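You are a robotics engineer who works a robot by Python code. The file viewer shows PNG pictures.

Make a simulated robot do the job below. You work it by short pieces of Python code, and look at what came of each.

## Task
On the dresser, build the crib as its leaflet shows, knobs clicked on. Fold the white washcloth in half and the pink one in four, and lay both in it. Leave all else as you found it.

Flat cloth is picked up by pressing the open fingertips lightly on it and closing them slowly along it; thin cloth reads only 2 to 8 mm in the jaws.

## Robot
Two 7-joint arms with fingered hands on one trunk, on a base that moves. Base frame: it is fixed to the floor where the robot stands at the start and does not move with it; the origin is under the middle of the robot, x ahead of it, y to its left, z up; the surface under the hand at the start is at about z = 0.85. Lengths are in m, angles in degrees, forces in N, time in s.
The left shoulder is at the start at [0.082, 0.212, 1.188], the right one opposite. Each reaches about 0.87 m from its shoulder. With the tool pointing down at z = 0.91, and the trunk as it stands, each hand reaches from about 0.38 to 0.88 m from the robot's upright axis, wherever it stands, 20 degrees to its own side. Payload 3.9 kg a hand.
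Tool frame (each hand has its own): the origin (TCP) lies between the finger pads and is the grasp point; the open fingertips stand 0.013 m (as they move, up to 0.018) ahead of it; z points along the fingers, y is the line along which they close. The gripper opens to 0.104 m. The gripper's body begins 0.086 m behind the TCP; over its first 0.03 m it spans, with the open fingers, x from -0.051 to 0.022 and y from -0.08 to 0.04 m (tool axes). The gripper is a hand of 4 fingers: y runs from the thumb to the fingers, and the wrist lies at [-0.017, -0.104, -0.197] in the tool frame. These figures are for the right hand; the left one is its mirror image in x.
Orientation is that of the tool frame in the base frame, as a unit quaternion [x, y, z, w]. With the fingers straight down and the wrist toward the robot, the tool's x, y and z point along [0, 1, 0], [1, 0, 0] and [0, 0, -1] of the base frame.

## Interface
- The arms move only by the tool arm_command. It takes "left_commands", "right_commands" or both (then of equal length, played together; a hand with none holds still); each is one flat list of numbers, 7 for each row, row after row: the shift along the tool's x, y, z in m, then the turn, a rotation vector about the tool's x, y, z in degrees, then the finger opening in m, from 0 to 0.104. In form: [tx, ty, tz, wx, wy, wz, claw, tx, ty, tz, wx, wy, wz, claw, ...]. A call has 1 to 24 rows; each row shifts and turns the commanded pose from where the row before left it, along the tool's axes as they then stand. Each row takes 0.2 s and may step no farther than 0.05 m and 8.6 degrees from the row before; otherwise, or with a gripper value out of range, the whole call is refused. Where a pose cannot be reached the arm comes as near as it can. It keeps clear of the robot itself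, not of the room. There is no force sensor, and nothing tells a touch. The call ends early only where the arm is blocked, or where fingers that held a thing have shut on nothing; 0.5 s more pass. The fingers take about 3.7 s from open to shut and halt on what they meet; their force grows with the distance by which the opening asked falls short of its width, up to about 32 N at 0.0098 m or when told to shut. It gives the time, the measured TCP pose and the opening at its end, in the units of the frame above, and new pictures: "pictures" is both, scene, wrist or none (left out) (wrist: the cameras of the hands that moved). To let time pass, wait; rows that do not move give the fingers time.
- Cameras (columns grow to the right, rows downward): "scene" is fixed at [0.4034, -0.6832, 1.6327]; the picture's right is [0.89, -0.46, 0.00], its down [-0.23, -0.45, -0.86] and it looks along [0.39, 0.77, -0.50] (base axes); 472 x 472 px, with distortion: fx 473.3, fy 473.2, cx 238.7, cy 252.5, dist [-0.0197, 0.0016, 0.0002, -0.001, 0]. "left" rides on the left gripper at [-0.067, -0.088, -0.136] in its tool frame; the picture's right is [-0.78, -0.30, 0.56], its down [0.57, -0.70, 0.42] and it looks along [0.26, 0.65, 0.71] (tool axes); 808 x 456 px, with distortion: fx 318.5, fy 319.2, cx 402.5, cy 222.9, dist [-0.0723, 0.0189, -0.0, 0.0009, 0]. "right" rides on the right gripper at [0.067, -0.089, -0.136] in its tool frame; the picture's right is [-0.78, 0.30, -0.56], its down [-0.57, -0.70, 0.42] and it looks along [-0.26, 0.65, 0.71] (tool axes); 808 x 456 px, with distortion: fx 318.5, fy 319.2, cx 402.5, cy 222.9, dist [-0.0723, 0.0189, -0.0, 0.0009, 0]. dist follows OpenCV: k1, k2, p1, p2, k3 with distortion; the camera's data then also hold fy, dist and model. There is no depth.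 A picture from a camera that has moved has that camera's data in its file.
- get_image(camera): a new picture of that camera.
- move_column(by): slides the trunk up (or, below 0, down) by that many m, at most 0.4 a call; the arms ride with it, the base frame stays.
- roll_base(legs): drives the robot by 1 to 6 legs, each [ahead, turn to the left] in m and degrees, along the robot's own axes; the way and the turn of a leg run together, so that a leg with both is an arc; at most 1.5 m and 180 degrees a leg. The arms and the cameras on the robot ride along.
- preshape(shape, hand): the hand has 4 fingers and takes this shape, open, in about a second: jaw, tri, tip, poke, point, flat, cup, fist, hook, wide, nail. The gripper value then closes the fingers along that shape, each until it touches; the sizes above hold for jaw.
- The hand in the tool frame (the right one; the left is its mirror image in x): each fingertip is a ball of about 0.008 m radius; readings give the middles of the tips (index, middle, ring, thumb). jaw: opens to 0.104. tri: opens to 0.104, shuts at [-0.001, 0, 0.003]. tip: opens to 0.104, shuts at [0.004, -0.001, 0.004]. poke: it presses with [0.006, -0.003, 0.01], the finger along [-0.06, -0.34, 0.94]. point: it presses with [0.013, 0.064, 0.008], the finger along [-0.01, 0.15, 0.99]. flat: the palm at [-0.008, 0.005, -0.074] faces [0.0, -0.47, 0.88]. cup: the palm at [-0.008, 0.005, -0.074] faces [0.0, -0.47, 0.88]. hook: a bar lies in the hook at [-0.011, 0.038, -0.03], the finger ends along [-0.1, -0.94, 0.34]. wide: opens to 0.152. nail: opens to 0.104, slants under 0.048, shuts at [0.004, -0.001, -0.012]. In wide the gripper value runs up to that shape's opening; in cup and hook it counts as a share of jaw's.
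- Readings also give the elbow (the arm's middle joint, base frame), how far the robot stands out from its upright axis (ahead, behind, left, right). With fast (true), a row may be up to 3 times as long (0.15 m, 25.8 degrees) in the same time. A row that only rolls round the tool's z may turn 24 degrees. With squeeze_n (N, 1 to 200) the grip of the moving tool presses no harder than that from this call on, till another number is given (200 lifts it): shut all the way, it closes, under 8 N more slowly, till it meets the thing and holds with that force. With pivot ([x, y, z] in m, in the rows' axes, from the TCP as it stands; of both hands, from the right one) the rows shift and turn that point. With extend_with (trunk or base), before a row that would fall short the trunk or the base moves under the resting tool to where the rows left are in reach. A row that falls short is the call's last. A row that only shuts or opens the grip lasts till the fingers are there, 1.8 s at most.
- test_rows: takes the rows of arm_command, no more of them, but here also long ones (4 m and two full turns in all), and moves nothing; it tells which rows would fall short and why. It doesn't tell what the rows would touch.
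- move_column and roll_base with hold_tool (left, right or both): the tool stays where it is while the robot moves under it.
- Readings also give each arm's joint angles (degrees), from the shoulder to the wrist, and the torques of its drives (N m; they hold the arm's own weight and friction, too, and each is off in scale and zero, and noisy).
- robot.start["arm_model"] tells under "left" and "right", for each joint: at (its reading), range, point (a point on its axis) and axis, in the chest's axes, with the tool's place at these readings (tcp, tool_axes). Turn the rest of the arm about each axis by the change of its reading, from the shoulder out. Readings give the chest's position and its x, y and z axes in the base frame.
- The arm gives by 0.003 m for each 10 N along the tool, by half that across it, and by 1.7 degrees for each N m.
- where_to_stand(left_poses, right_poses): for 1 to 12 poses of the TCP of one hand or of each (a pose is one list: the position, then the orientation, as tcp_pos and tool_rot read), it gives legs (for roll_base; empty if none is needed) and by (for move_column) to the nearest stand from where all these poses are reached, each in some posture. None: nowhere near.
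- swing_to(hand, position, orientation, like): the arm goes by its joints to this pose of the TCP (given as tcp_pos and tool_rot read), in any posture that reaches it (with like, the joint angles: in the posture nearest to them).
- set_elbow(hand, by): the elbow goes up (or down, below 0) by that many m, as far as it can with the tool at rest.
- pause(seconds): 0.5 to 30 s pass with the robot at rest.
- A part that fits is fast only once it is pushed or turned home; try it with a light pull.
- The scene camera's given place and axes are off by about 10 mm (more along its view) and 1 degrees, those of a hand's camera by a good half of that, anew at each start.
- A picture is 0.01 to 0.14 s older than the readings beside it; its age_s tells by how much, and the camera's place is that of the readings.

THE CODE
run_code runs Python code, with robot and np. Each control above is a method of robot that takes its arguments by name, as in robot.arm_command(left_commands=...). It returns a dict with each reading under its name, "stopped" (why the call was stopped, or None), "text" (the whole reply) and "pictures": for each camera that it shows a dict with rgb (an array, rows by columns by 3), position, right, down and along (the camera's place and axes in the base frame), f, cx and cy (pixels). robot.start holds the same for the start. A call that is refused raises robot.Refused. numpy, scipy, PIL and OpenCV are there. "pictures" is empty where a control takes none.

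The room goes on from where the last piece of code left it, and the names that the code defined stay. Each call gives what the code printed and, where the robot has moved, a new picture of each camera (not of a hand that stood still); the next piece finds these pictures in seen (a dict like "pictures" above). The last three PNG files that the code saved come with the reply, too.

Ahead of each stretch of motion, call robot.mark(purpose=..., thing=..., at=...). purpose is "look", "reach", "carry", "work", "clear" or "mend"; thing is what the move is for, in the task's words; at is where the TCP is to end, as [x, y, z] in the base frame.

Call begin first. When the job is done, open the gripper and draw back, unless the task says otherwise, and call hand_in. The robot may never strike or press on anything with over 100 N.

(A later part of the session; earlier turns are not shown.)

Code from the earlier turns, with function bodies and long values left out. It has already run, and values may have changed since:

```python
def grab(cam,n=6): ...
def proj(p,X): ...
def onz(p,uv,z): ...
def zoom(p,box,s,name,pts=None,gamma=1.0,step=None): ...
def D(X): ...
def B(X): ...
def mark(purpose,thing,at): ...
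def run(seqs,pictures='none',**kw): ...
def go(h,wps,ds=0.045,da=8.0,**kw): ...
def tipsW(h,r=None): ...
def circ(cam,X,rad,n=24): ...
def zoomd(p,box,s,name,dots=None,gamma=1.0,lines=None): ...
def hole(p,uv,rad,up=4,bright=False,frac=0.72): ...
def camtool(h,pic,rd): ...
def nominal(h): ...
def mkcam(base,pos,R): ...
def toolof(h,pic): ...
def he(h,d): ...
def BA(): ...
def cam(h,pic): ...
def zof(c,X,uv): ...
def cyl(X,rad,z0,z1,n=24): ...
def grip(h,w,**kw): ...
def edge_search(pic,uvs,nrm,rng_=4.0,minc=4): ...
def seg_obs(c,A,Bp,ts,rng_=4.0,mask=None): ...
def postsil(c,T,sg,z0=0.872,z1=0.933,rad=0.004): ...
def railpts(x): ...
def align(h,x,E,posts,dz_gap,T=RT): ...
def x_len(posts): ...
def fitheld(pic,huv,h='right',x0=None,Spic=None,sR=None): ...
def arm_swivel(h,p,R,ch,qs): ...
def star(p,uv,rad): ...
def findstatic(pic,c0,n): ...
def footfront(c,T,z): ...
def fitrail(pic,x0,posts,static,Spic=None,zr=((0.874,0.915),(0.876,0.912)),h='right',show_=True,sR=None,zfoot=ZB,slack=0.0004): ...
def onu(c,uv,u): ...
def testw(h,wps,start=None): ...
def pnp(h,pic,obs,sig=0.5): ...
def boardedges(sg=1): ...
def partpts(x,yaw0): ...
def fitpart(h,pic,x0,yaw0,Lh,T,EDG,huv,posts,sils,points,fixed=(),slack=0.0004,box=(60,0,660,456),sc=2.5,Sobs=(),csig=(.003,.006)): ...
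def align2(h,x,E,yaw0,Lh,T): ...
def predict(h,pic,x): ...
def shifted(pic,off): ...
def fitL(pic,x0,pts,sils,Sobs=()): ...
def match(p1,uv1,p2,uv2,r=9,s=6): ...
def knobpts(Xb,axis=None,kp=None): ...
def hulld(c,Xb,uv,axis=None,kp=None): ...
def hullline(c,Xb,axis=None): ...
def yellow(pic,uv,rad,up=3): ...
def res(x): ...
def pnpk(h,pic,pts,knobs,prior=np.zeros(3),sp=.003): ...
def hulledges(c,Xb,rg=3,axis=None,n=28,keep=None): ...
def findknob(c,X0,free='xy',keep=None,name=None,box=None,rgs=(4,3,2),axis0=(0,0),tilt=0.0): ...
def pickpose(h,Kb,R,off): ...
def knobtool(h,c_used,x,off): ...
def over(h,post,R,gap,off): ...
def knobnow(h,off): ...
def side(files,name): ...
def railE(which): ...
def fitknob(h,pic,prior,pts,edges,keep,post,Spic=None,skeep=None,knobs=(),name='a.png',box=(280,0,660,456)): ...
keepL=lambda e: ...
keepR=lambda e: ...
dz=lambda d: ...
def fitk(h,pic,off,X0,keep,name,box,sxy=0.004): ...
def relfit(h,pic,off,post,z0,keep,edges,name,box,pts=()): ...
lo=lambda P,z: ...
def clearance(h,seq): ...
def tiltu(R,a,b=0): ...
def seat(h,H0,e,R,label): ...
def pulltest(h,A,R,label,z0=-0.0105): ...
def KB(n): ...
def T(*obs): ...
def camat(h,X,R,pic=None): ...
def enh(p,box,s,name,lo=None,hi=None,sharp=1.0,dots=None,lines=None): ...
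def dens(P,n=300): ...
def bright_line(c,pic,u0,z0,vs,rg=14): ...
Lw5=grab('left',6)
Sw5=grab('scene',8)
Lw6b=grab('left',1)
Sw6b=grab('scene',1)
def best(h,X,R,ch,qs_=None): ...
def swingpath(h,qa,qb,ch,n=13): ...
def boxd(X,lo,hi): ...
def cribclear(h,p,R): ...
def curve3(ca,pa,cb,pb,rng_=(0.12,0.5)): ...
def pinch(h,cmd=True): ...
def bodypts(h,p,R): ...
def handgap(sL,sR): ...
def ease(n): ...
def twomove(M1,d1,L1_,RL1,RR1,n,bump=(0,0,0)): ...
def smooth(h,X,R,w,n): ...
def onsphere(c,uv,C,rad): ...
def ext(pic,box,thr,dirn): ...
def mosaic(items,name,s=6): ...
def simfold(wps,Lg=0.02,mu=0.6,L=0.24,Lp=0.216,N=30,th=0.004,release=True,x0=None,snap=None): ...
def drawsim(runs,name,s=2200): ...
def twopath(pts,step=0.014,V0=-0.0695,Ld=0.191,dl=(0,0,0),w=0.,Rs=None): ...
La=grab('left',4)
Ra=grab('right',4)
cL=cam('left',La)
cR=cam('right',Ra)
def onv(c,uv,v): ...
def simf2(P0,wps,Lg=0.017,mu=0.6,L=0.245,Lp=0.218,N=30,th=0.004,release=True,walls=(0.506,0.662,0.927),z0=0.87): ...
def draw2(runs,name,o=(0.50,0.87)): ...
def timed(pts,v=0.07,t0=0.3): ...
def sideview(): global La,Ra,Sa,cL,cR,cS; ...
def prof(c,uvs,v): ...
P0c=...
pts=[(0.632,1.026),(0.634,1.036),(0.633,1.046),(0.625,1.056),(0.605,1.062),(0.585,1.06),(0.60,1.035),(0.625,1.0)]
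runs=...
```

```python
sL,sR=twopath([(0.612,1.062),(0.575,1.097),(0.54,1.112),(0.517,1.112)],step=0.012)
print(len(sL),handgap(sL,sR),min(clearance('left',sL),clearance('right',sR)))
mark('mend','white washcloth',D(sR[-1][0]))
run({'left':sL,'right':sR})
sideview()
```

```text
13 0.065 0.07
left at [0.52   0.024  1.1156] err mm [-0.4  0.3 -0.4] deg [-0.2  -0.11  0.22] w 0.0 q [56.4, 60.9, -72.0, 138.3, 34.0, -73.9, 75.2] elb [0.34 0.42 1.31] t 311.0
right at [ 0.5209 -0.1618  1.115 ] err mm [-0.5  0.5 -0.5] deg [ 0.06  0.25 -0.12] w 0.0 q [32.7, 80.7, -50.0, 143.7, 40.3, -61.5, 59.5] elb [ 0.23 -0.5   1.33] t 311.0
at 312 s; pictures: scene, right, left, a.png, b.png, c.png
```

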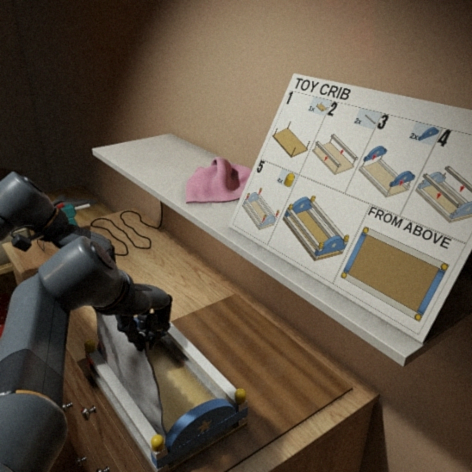

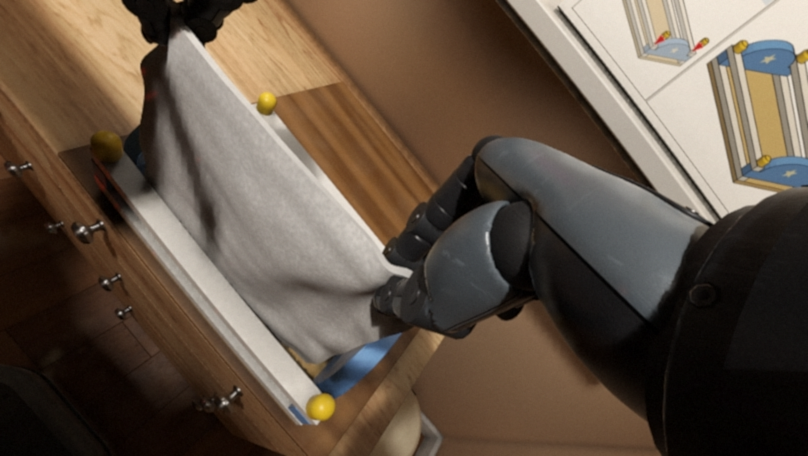

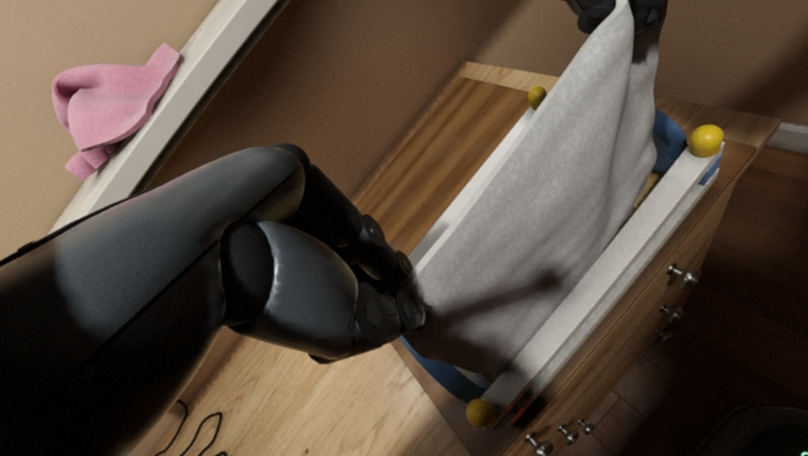

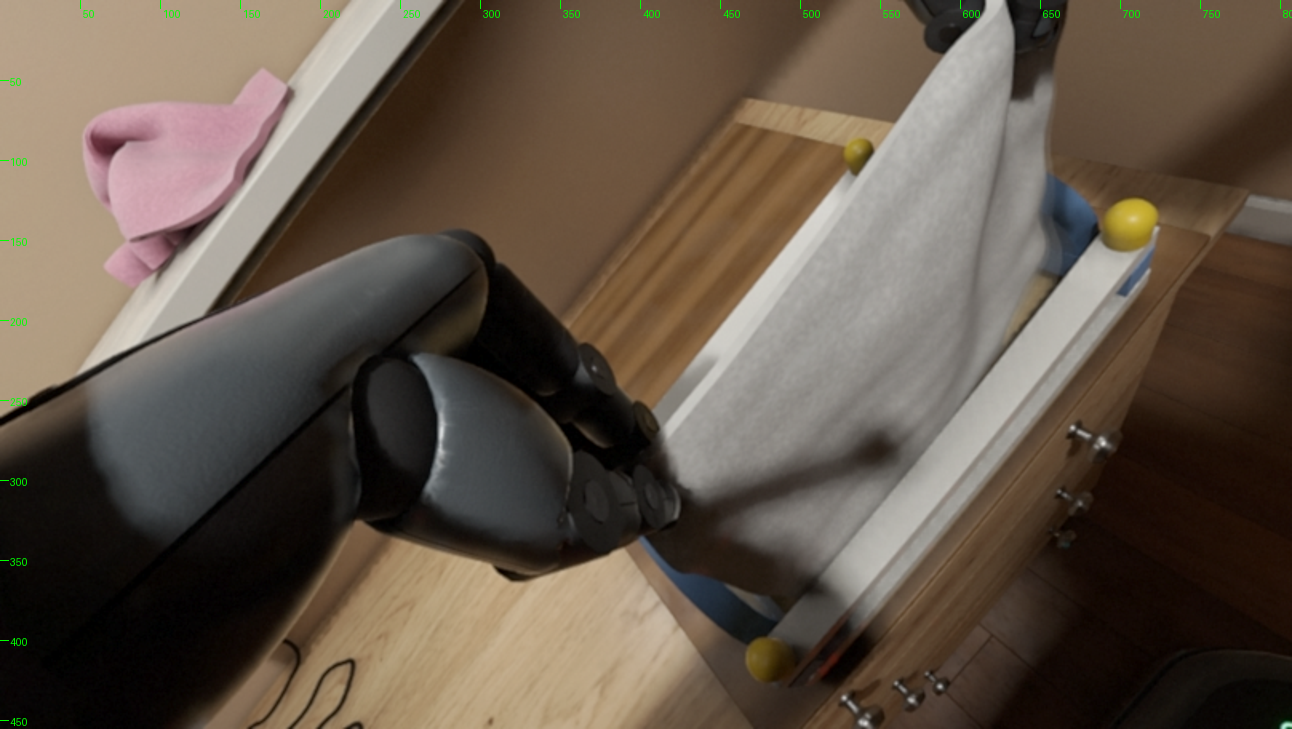

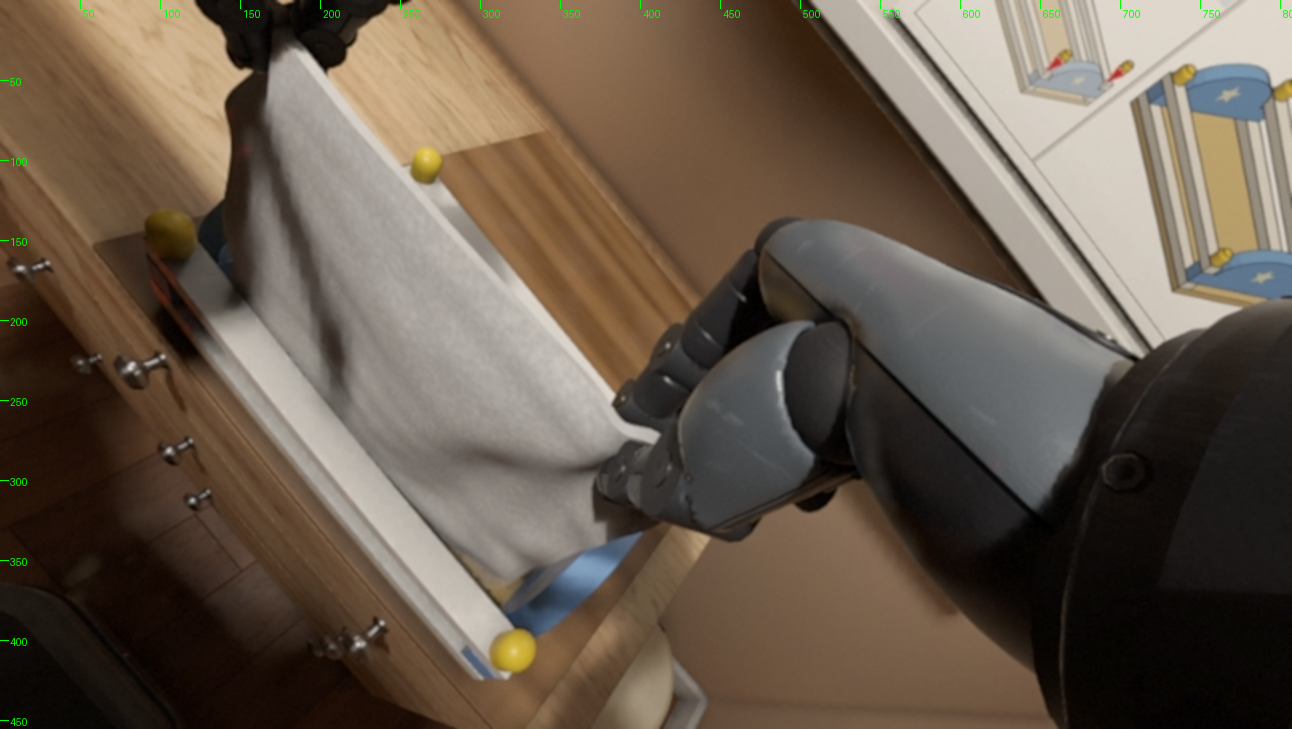

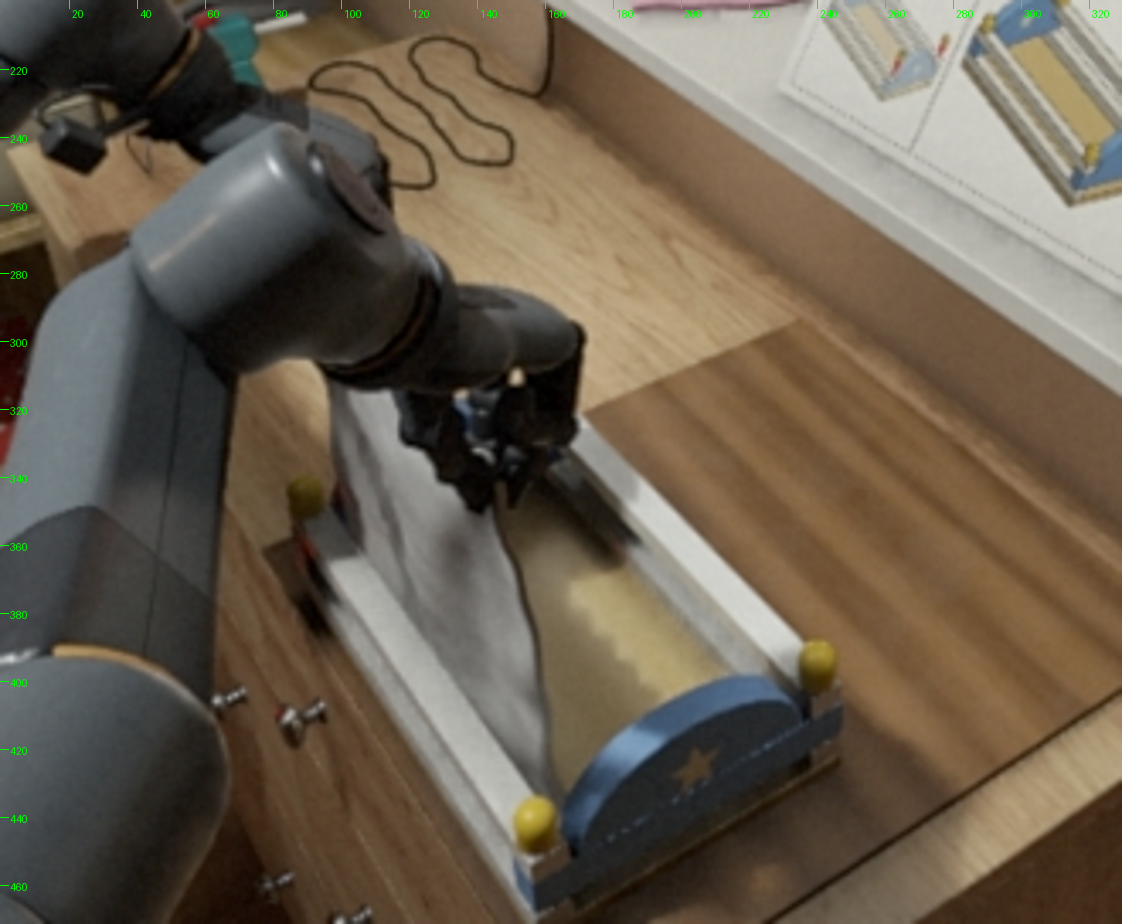

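```python
import time
time.sleep(2)
La=grab('left',3);Ra=grab('right',3);Sa=grab('scene',3);cL=cam('left',La);cR=cam('right',Ra);cS=cam('scene',Sa)
enh(La,(580,100,720,260),6,'a.png');enh(Ra,(240,280,400,420),6,'b.png');enh(Sa,(110,330,200,460),7,'c.png')
print(La['sd'],Ra['sd'])
```

```text
2.4263688609028855 5.418656664728791
at 312 s; pictures: a.png, b.png, c.png
```

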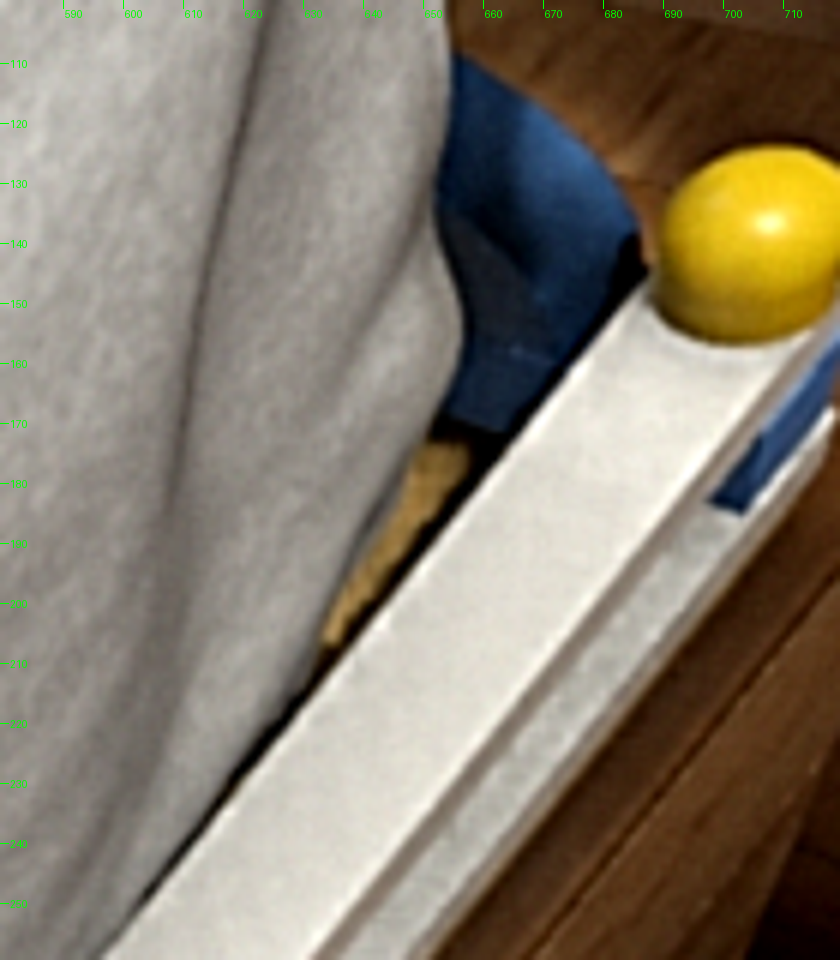

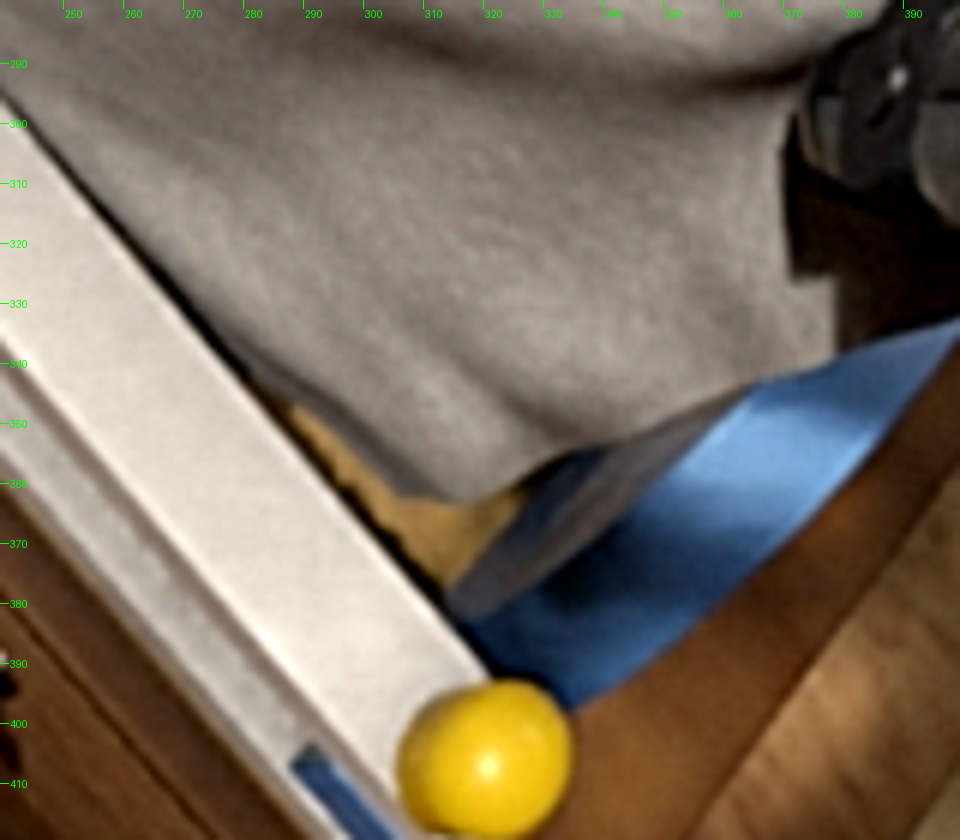

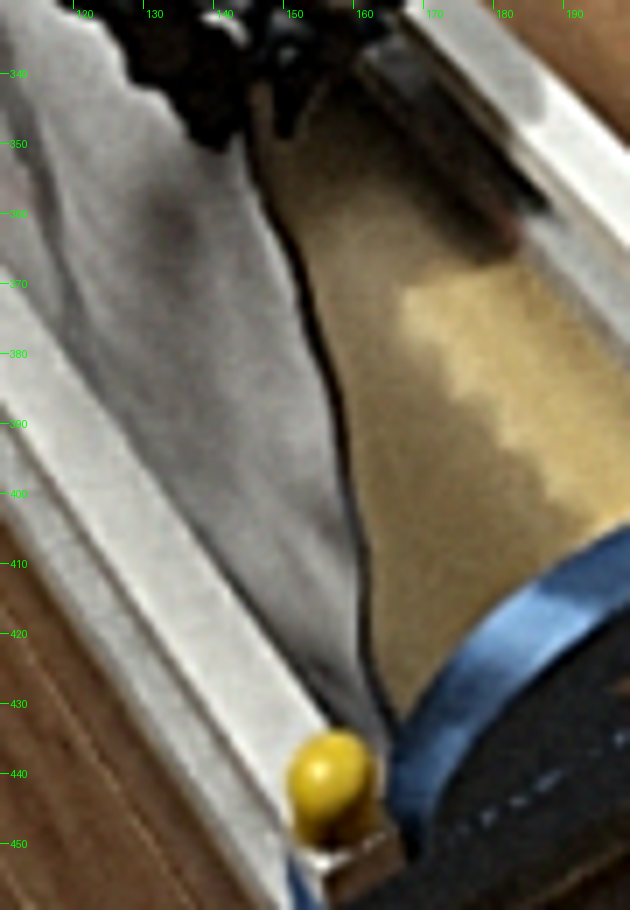

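```python
for v in (-0.19,-0.18):
    prof(cS,[(145,345),(148,358),(152,370),(157,388),(161,410),(161,420),(166,435)],v)
    prof(cL,[(662,40),(657,80),(654,110),(652,133),(657,155),(652,170),(645,182)],v)
T((cL,(657,156)),(cR,(319,363)),(cS,(161,420)))
T((cL,(647,179)),(cR,(305,361)))
T((cL,(652,133)),(cR,(338,354)))
```

```text
[[0.51, 1.129], [0.512, 1.1], [0.516, 1.071], [0.521, 1.026], [0.524, 0.97], [0.521, 0.945], [0.528, 0.9]] len 0.23
[[0.515, 1.077], [0.518, 1.044], [0.519, 1.014], [0.521, 0.986], [0.516, 0.957], [0.52, 0.931], [0.527, 0.905]] len 0.174
[[0.514, 1.12], [0.516, 1.09], [0.521, 1.061], [0.526, 1.015], [0.528, 0.958], [0.526, 0.933], [0.532, 0.886]] len 0.235
[[0.51, 1.086], [0.512, 1.055], [0.514, 1.027], [0.515, 1.0], [0.511, 0.973], [0.515, 0.948], [0.521, 0.924]] len 0.164
[ 0.5183 -0.1934  0.9493] [[-0.1, 0.5], [1.9, -1.0], [-0.8, 0.5]]
[ 0.5209 -0.1873  0.916 ] [[2.5, 1.2], [1.9, -1.9]]
[ 0.5229 -0.1936  0.9805] [[-0.2, -0.1], [-0.2, 0.2]]
at 312 s; pictures: none, as the robot has not moved
```

```python
pts=[(0.633,1.12),(0.628,1.103),(0.598,1.075),(0.567,1.04),(0.543,0.997),(0.546,0.972),(0.565,0.946),(0.59,0.922),(0.606,0.905)]
mir=[(1.168-u,z) for u,z in pts]
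runs=[simf2(None,timed(mir),Lg=Lg,mu=mu,L=0.245,Lp=Lp) for Lg,mu,Lp in ((0.013,0.6,0.22),(0.017,0.6,0.22),(0.02,1.0,0.22),(0.017,1.0,0.229))]
draw2(runs,'a.png')
for r in runs: print([(1.168-P[0,0]).round(3).tolist() for P in r],'top',1.168-r[-1][-1,0],'bulge',[round(1.168-P[:,0].max(),3) for P in r[4:]])
sL,sR=twopath([(0.56,1.122),(0.62,1.125),(0.634,1.117),(0.628,1.103),(0.598,1.075),(0.567,1.04),(0.543,0.997)],step=0.012)
print(len(sL),handgap(sL,sR),clearance('left',sL),clearance('right',sR))
```

```text
[0.633, 0.633, 0.62, 0.62, 0.62, 0.62, 0.62, 0.62, 0.62, 0.62] top 0.6453144175908097 bulge [np.float64(0.522), np.float64(0.508), np.float64(0.509), np.float64(0.514), np.float64(0.514), np.float64(0.514)]
[0.633, 0.633, 0.623, 0.623, 0.623, 0.623, 0.623, 0.623, 0.623, 0.623] top 0.6463504642424137 bulge [np.float64(0.522), np.float64(0.508), np.float64(0.508), np.float64(0.517), np.float64(0.517), np.float64(0.518)]
[0.633, 0.633, 0.624, 0.624, 0.624, 0.624, 0.624, 0.624, 0.624, 0.624] top 0.6456408957733992 bulge [np.float64(0.522), np.float64(0.508), np.float64(0.508), np.float64(0.512), np.float64(0.519), np.float64(0.519)]
[0.633, 0.633, 0.632, 0.632, 0.632, 0.632, 0.632, 0.632, 0.632, 0.632] top 0.6371337632260051 bulge [np.float64(0.523), np.float64(0.508), np.float64(0.508), np.float64(0.517), np.float64(0.518), np.float64(0.518)]
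23 0.065 0.022 0.023
at 312 s; pictures: a.png
```

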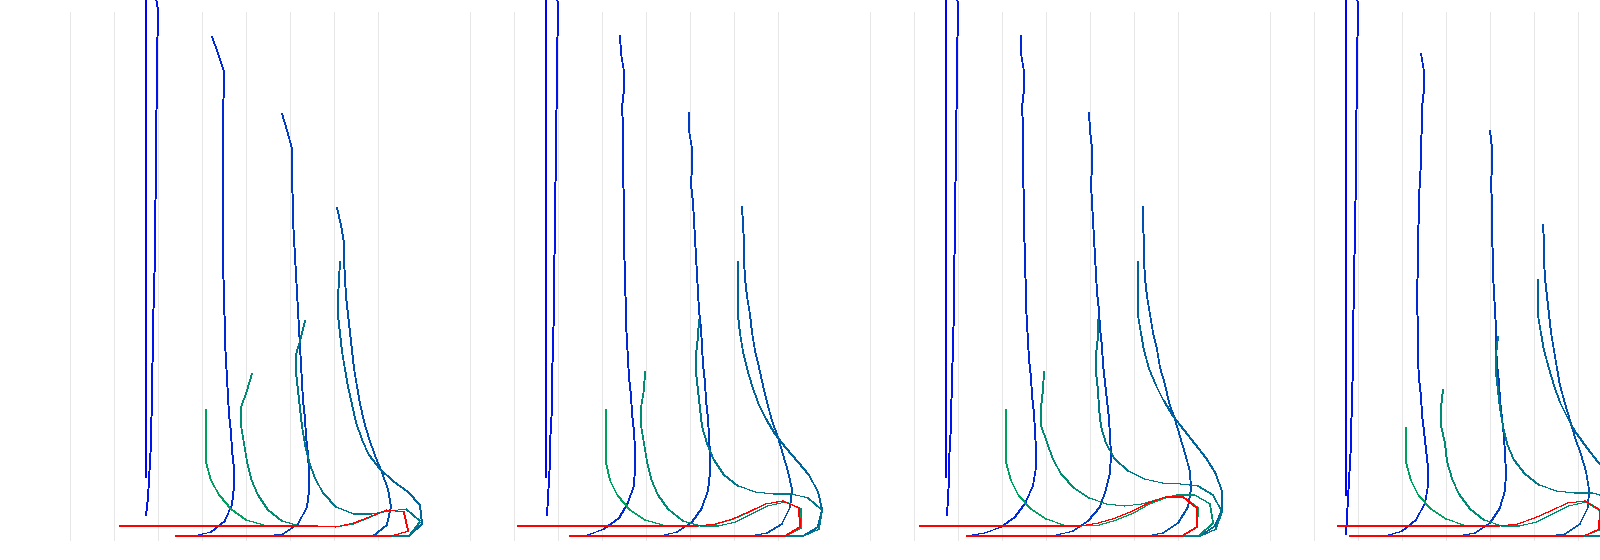

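```python
sL,sR=twopath([(0.56,1.125),(0.615,1.127),(0.636,1.117),(0.635,1.098),(0.606,1.073),(0.573,1.04),(0.550,1.0)],step=0.012)
print(len(sL),handgap(sL,sR),clearance('left',sL),clearance('right',sR))
mark('work','white washcloth',D(sR[-1][0]))
run({'left':sL,'right':sR})
sideview()
```

```text
23 0.065 0.022 0.022
left at [0.5528 0.0241 1.0039] err mm [-0.6  0.4 -0.1] deg [-0.26 -0.02  0.22] w 0.0 q [48.1, 53.0, -78.9, 121.8, 20.2, -62.7, 74.1] elb [0.33 0.4  1.25] t 317.4
right at [ 0.5536 -0.1615  1.0033] err mm [-0.7  0.9 -0.2] deg [ 0.06  0.25 -0.12] w 0.0 q [27.4, 67.2, -59.1, 126.8, 24.8, -54.0, 57.1] elb [ 0.24 -0.48  1.26] t 317.4
at 318 s; pictures: scene, right, left, a.png, b.png, c.png
```

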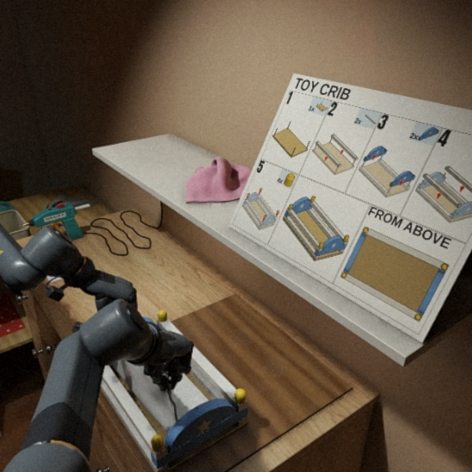

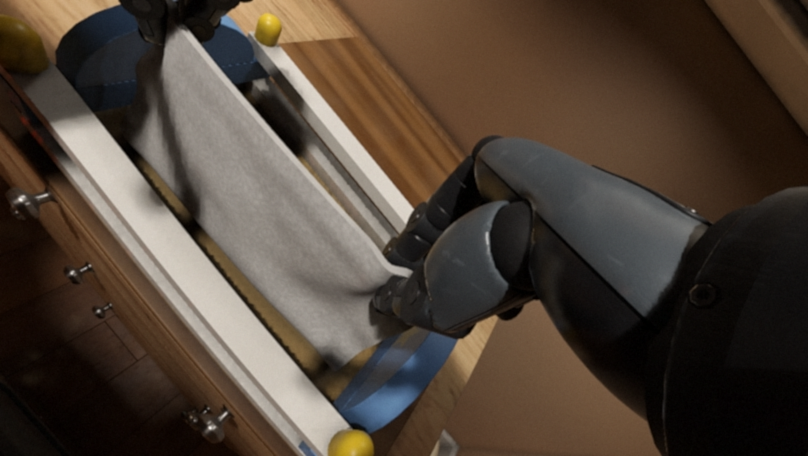

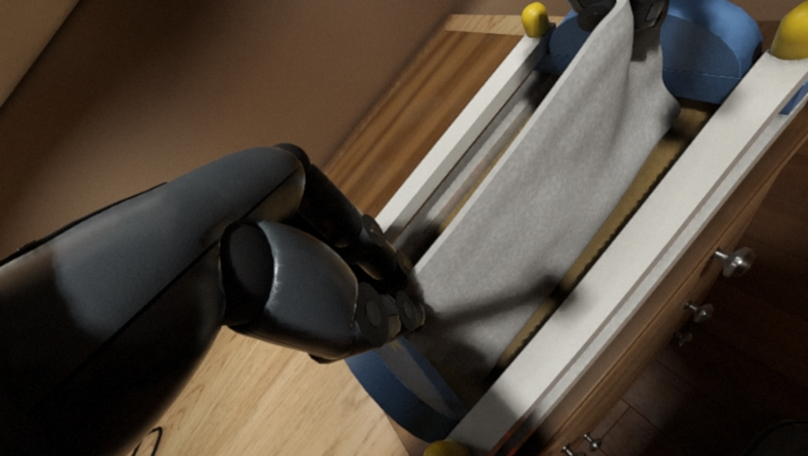

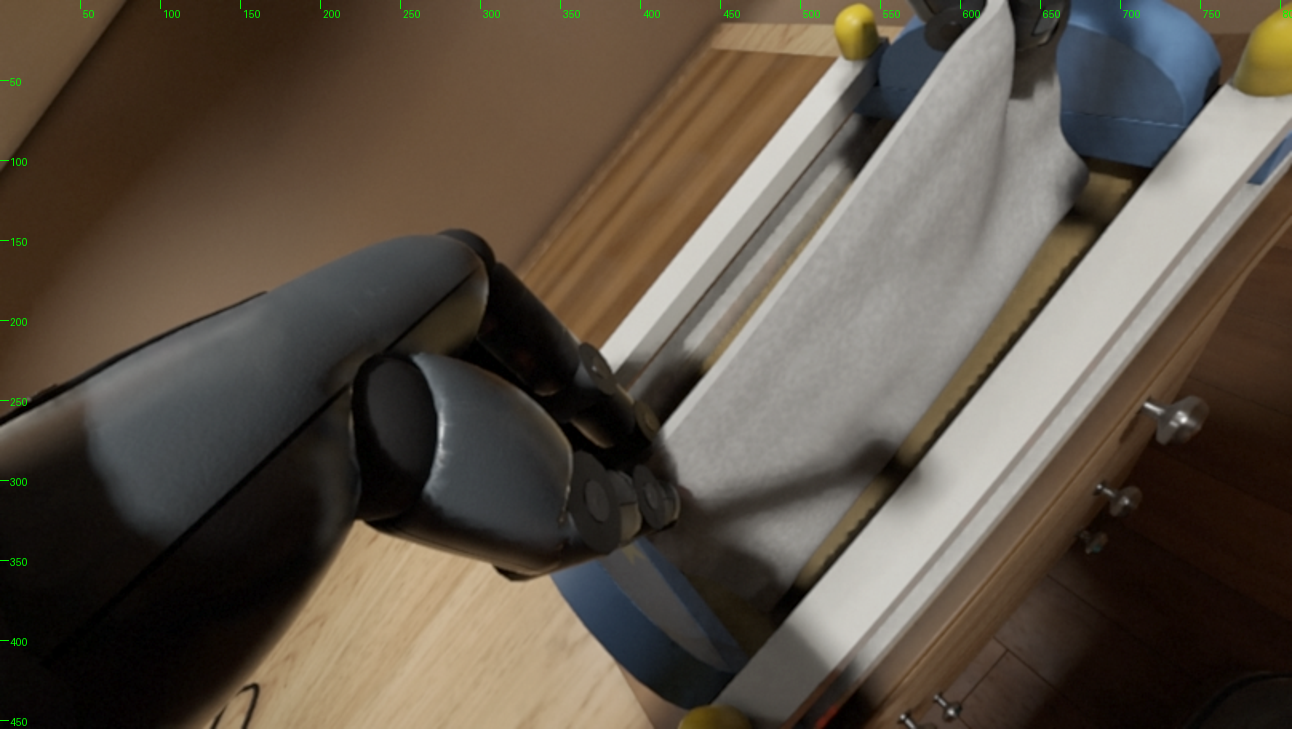

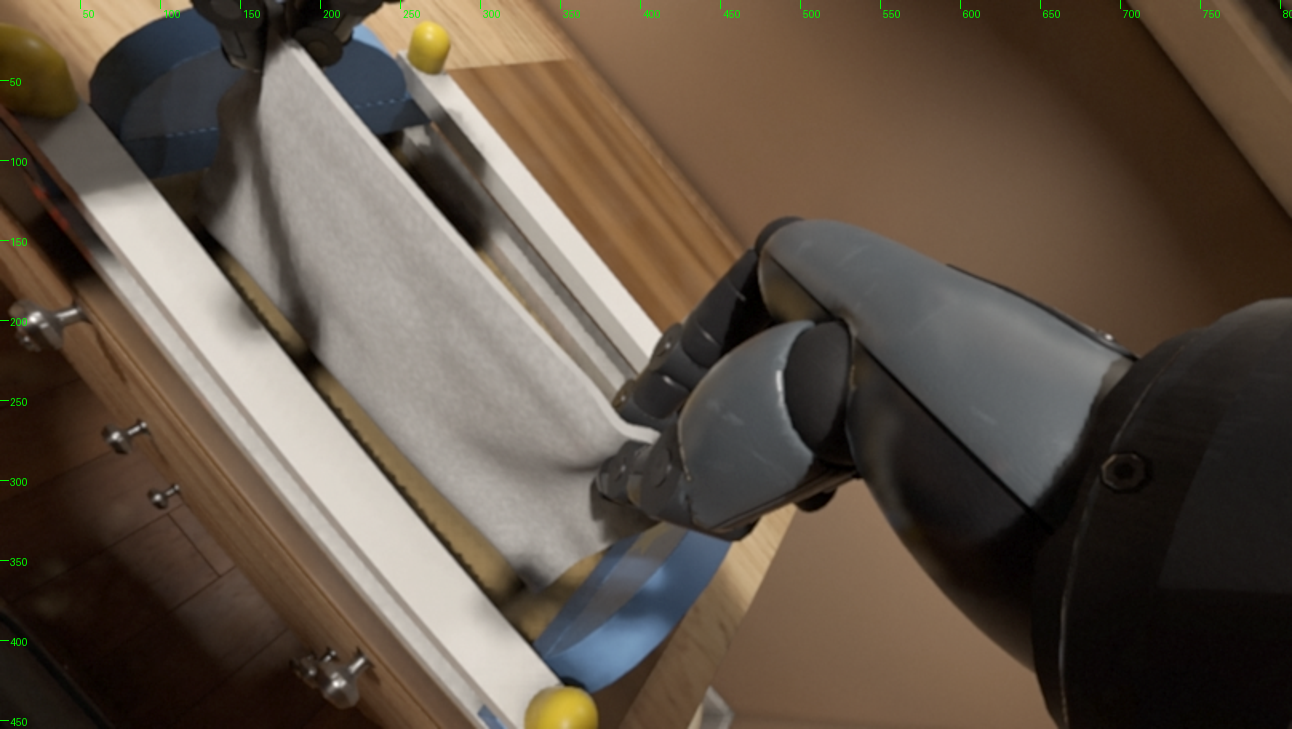

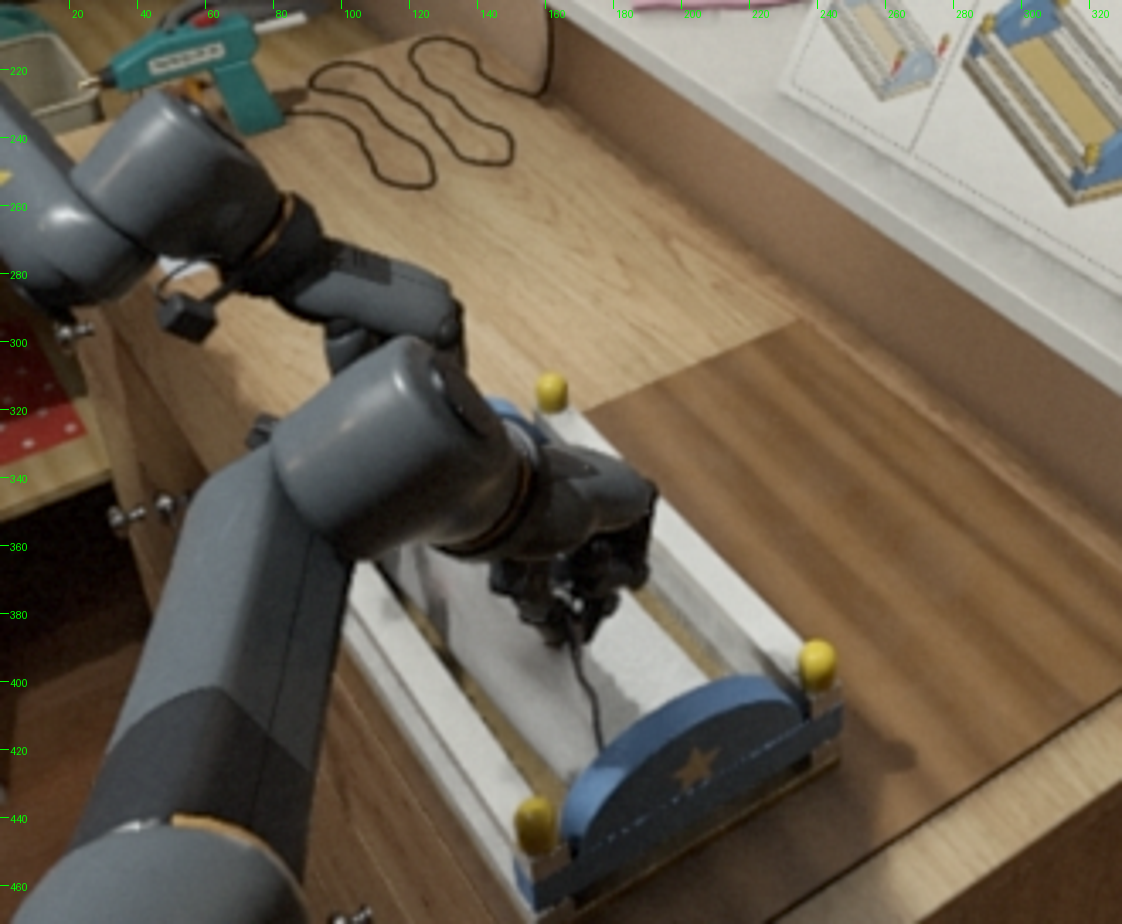

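```python
lines=[proj(cS,B(np.array([[u,-0.2,0.873],[u,0.0,0.873]]))) for u in (0.63,0.645)]+[proj(cS,B(np.array([[0.662,-0.2,0.870],[0.662,0.0,0.870]])))]
enh(Sa,(150,355,240,440),10,'a.png');enh(Sa,(150,355,240,440),10,'b.png',lines=lines)
for uv in [(189,381),(198,389),(206,397)]: print(D(onz(cS,np.array(uv,float),0.873)).round(3))
print('bulge')
for c,uvs in ((cL,[(680,112),(630,185),(560,285),(490,370)]),(cR,[(135,150),(200,228),(280,312),(338,368)])):
    for uv in uvs: print(uv,[D(onz(c,np.array(uv,float),z)).round(3) for z in (0.88,0.895)])
T((cL,(680,110)),(cR,(340,368)))
prof(cS,[(168,388),(171,398),(174,405),(176,420)],-0.192)
enh(La,(400,50,600,270),5,'c.png')
```

```text
[ 0.646 -0.077  0.873]
[ 0.649 -0.108  0.873]
[ 0.651 -0.137  0.873]
bulge
(680, 112) [array([ 0.544, -0.21 ,  0.88 ]), array([ 0.539, -0.199,  0.895])]
(630, 185) [array([ 0.54 , -0.138,  0.88 ]), array([ 0.535, -0.13 ,  0.895])]
(560, 285) [array([ 0.534, -0.043,  0.88 ]), array([ 0.529, -0.041,  0.895])]
(490, 370) [array([0.533, 0.04 , 0.88 ]), array([0.529, 0.037, 0.895])]
(135, 150) [array([0.531, 0.038, 0.88 ]), array([0.526, 0.028, 0.895])]
(200, 228) [array([ 0.532, -0.043,  0.88 ]), array([ 0.528, -0.048,  0.895])]
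(280, 312) [array([ 0.538, -0.133,  0.88 ]), array([ 0.533, -0.134,  0.895])]
(338, 368) [array([ 0.544, -0.199,  0.88 ]), array([ 0.538, -0.195,  0.895])]
[ 0.5371 -0.1946  0.9022] [[0.2, 0.1], [0.1, -0.1]]
[[0.541, 1.016], [0.544, 0.988], [0.549, 0.967], [0.55, 0.927]] len 0.09
at 318 s; pictures: a.png, b.png, c.png
```

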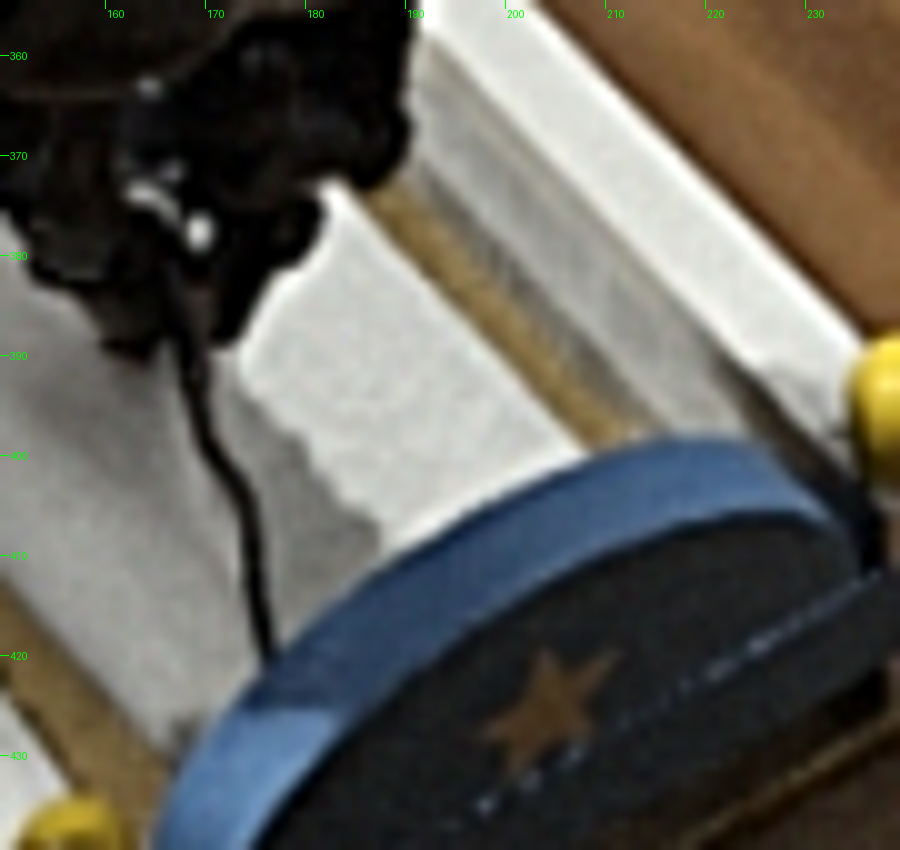

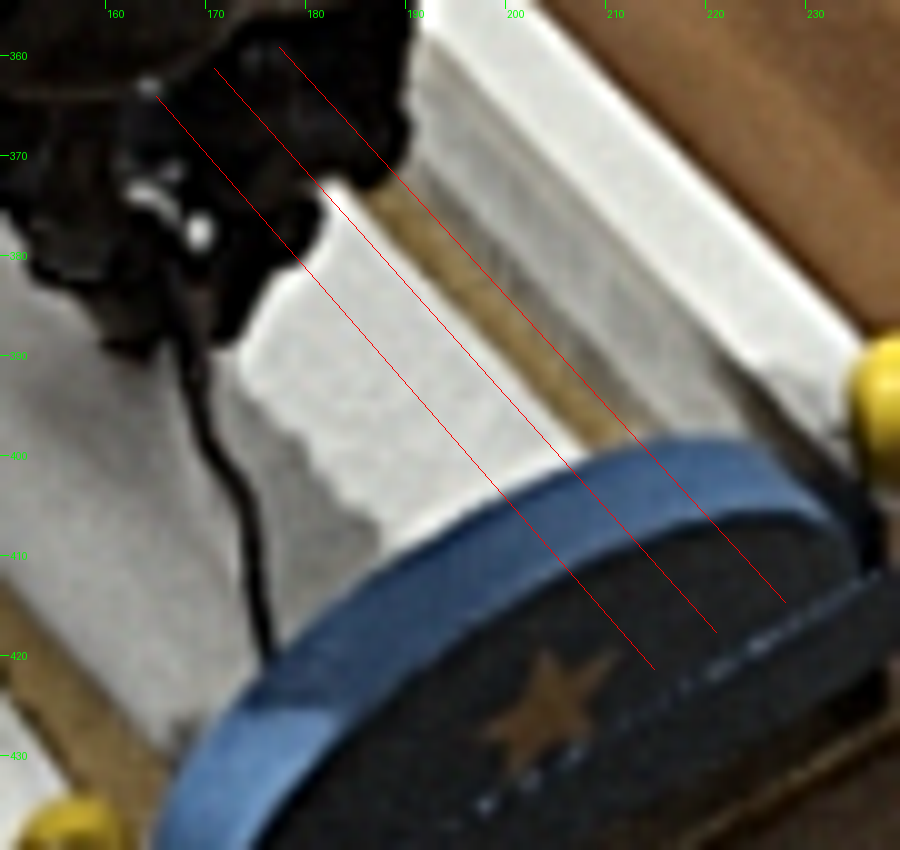

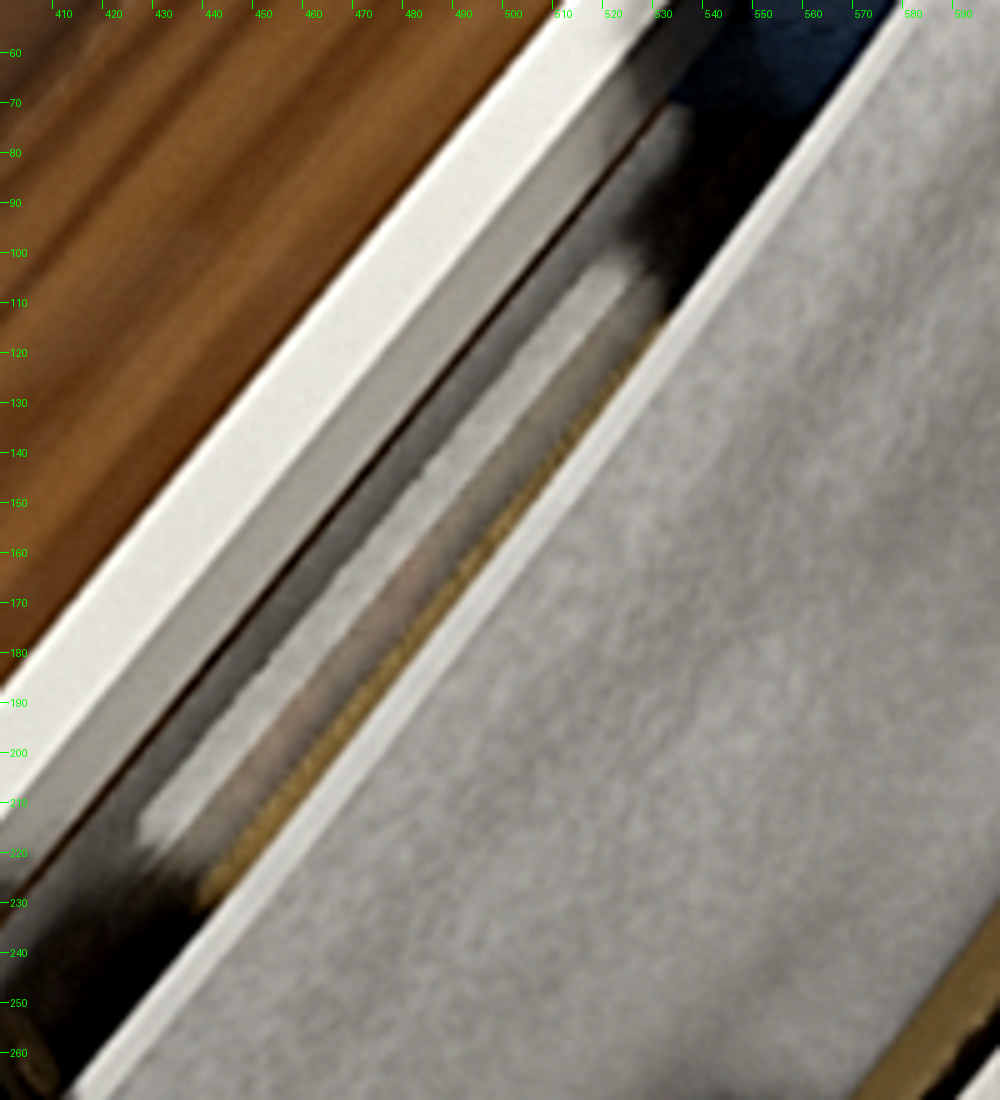

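```python
sL,sR=twopath([(0.553,0.974),(0.570,0.947),(0.594,0.922),(0.610,0.905)],step=0.012,dl=np.array([-0.008,0,0.001]),V0=-0.069)
print(len(sL),handgap(sL,sR),D(sL[-1][0]),D(sR[-1][0]))
mark('work','white washcloth',D(sR[-1][0]))
run({'left':sL,'right':sR})
sideview()
```

```text
10 0.065 [0.60541675 0.02419223 0.91      ] [ 0.61435644 -0.16185021  0.9085    ]
left at [0.6047 0.0248 0.9102] err mm [-0.7  0.6  0.2] deg [-0.26 -0.02  0.22] w 0.0 q [45.5, 42.9, -82.1, 99.0, 16.0, -49.4, 72.3] elb [0.34 0.36 1.22] t 320.4
right at [ 0.6136 -0.1606  0.908 ] err mm [-0.7  1.2 -0.5] deg [ 0.06  0.25 -0.12] w 0.0 q [30.1, 52.9, -64.5, 102.1, 21.7, -43.3, 52.7] elb [ 0.27 -0.44  1.21] t 320.4
at 320 s; pictures: scene, right, left, a.png, b.png, c.png
```

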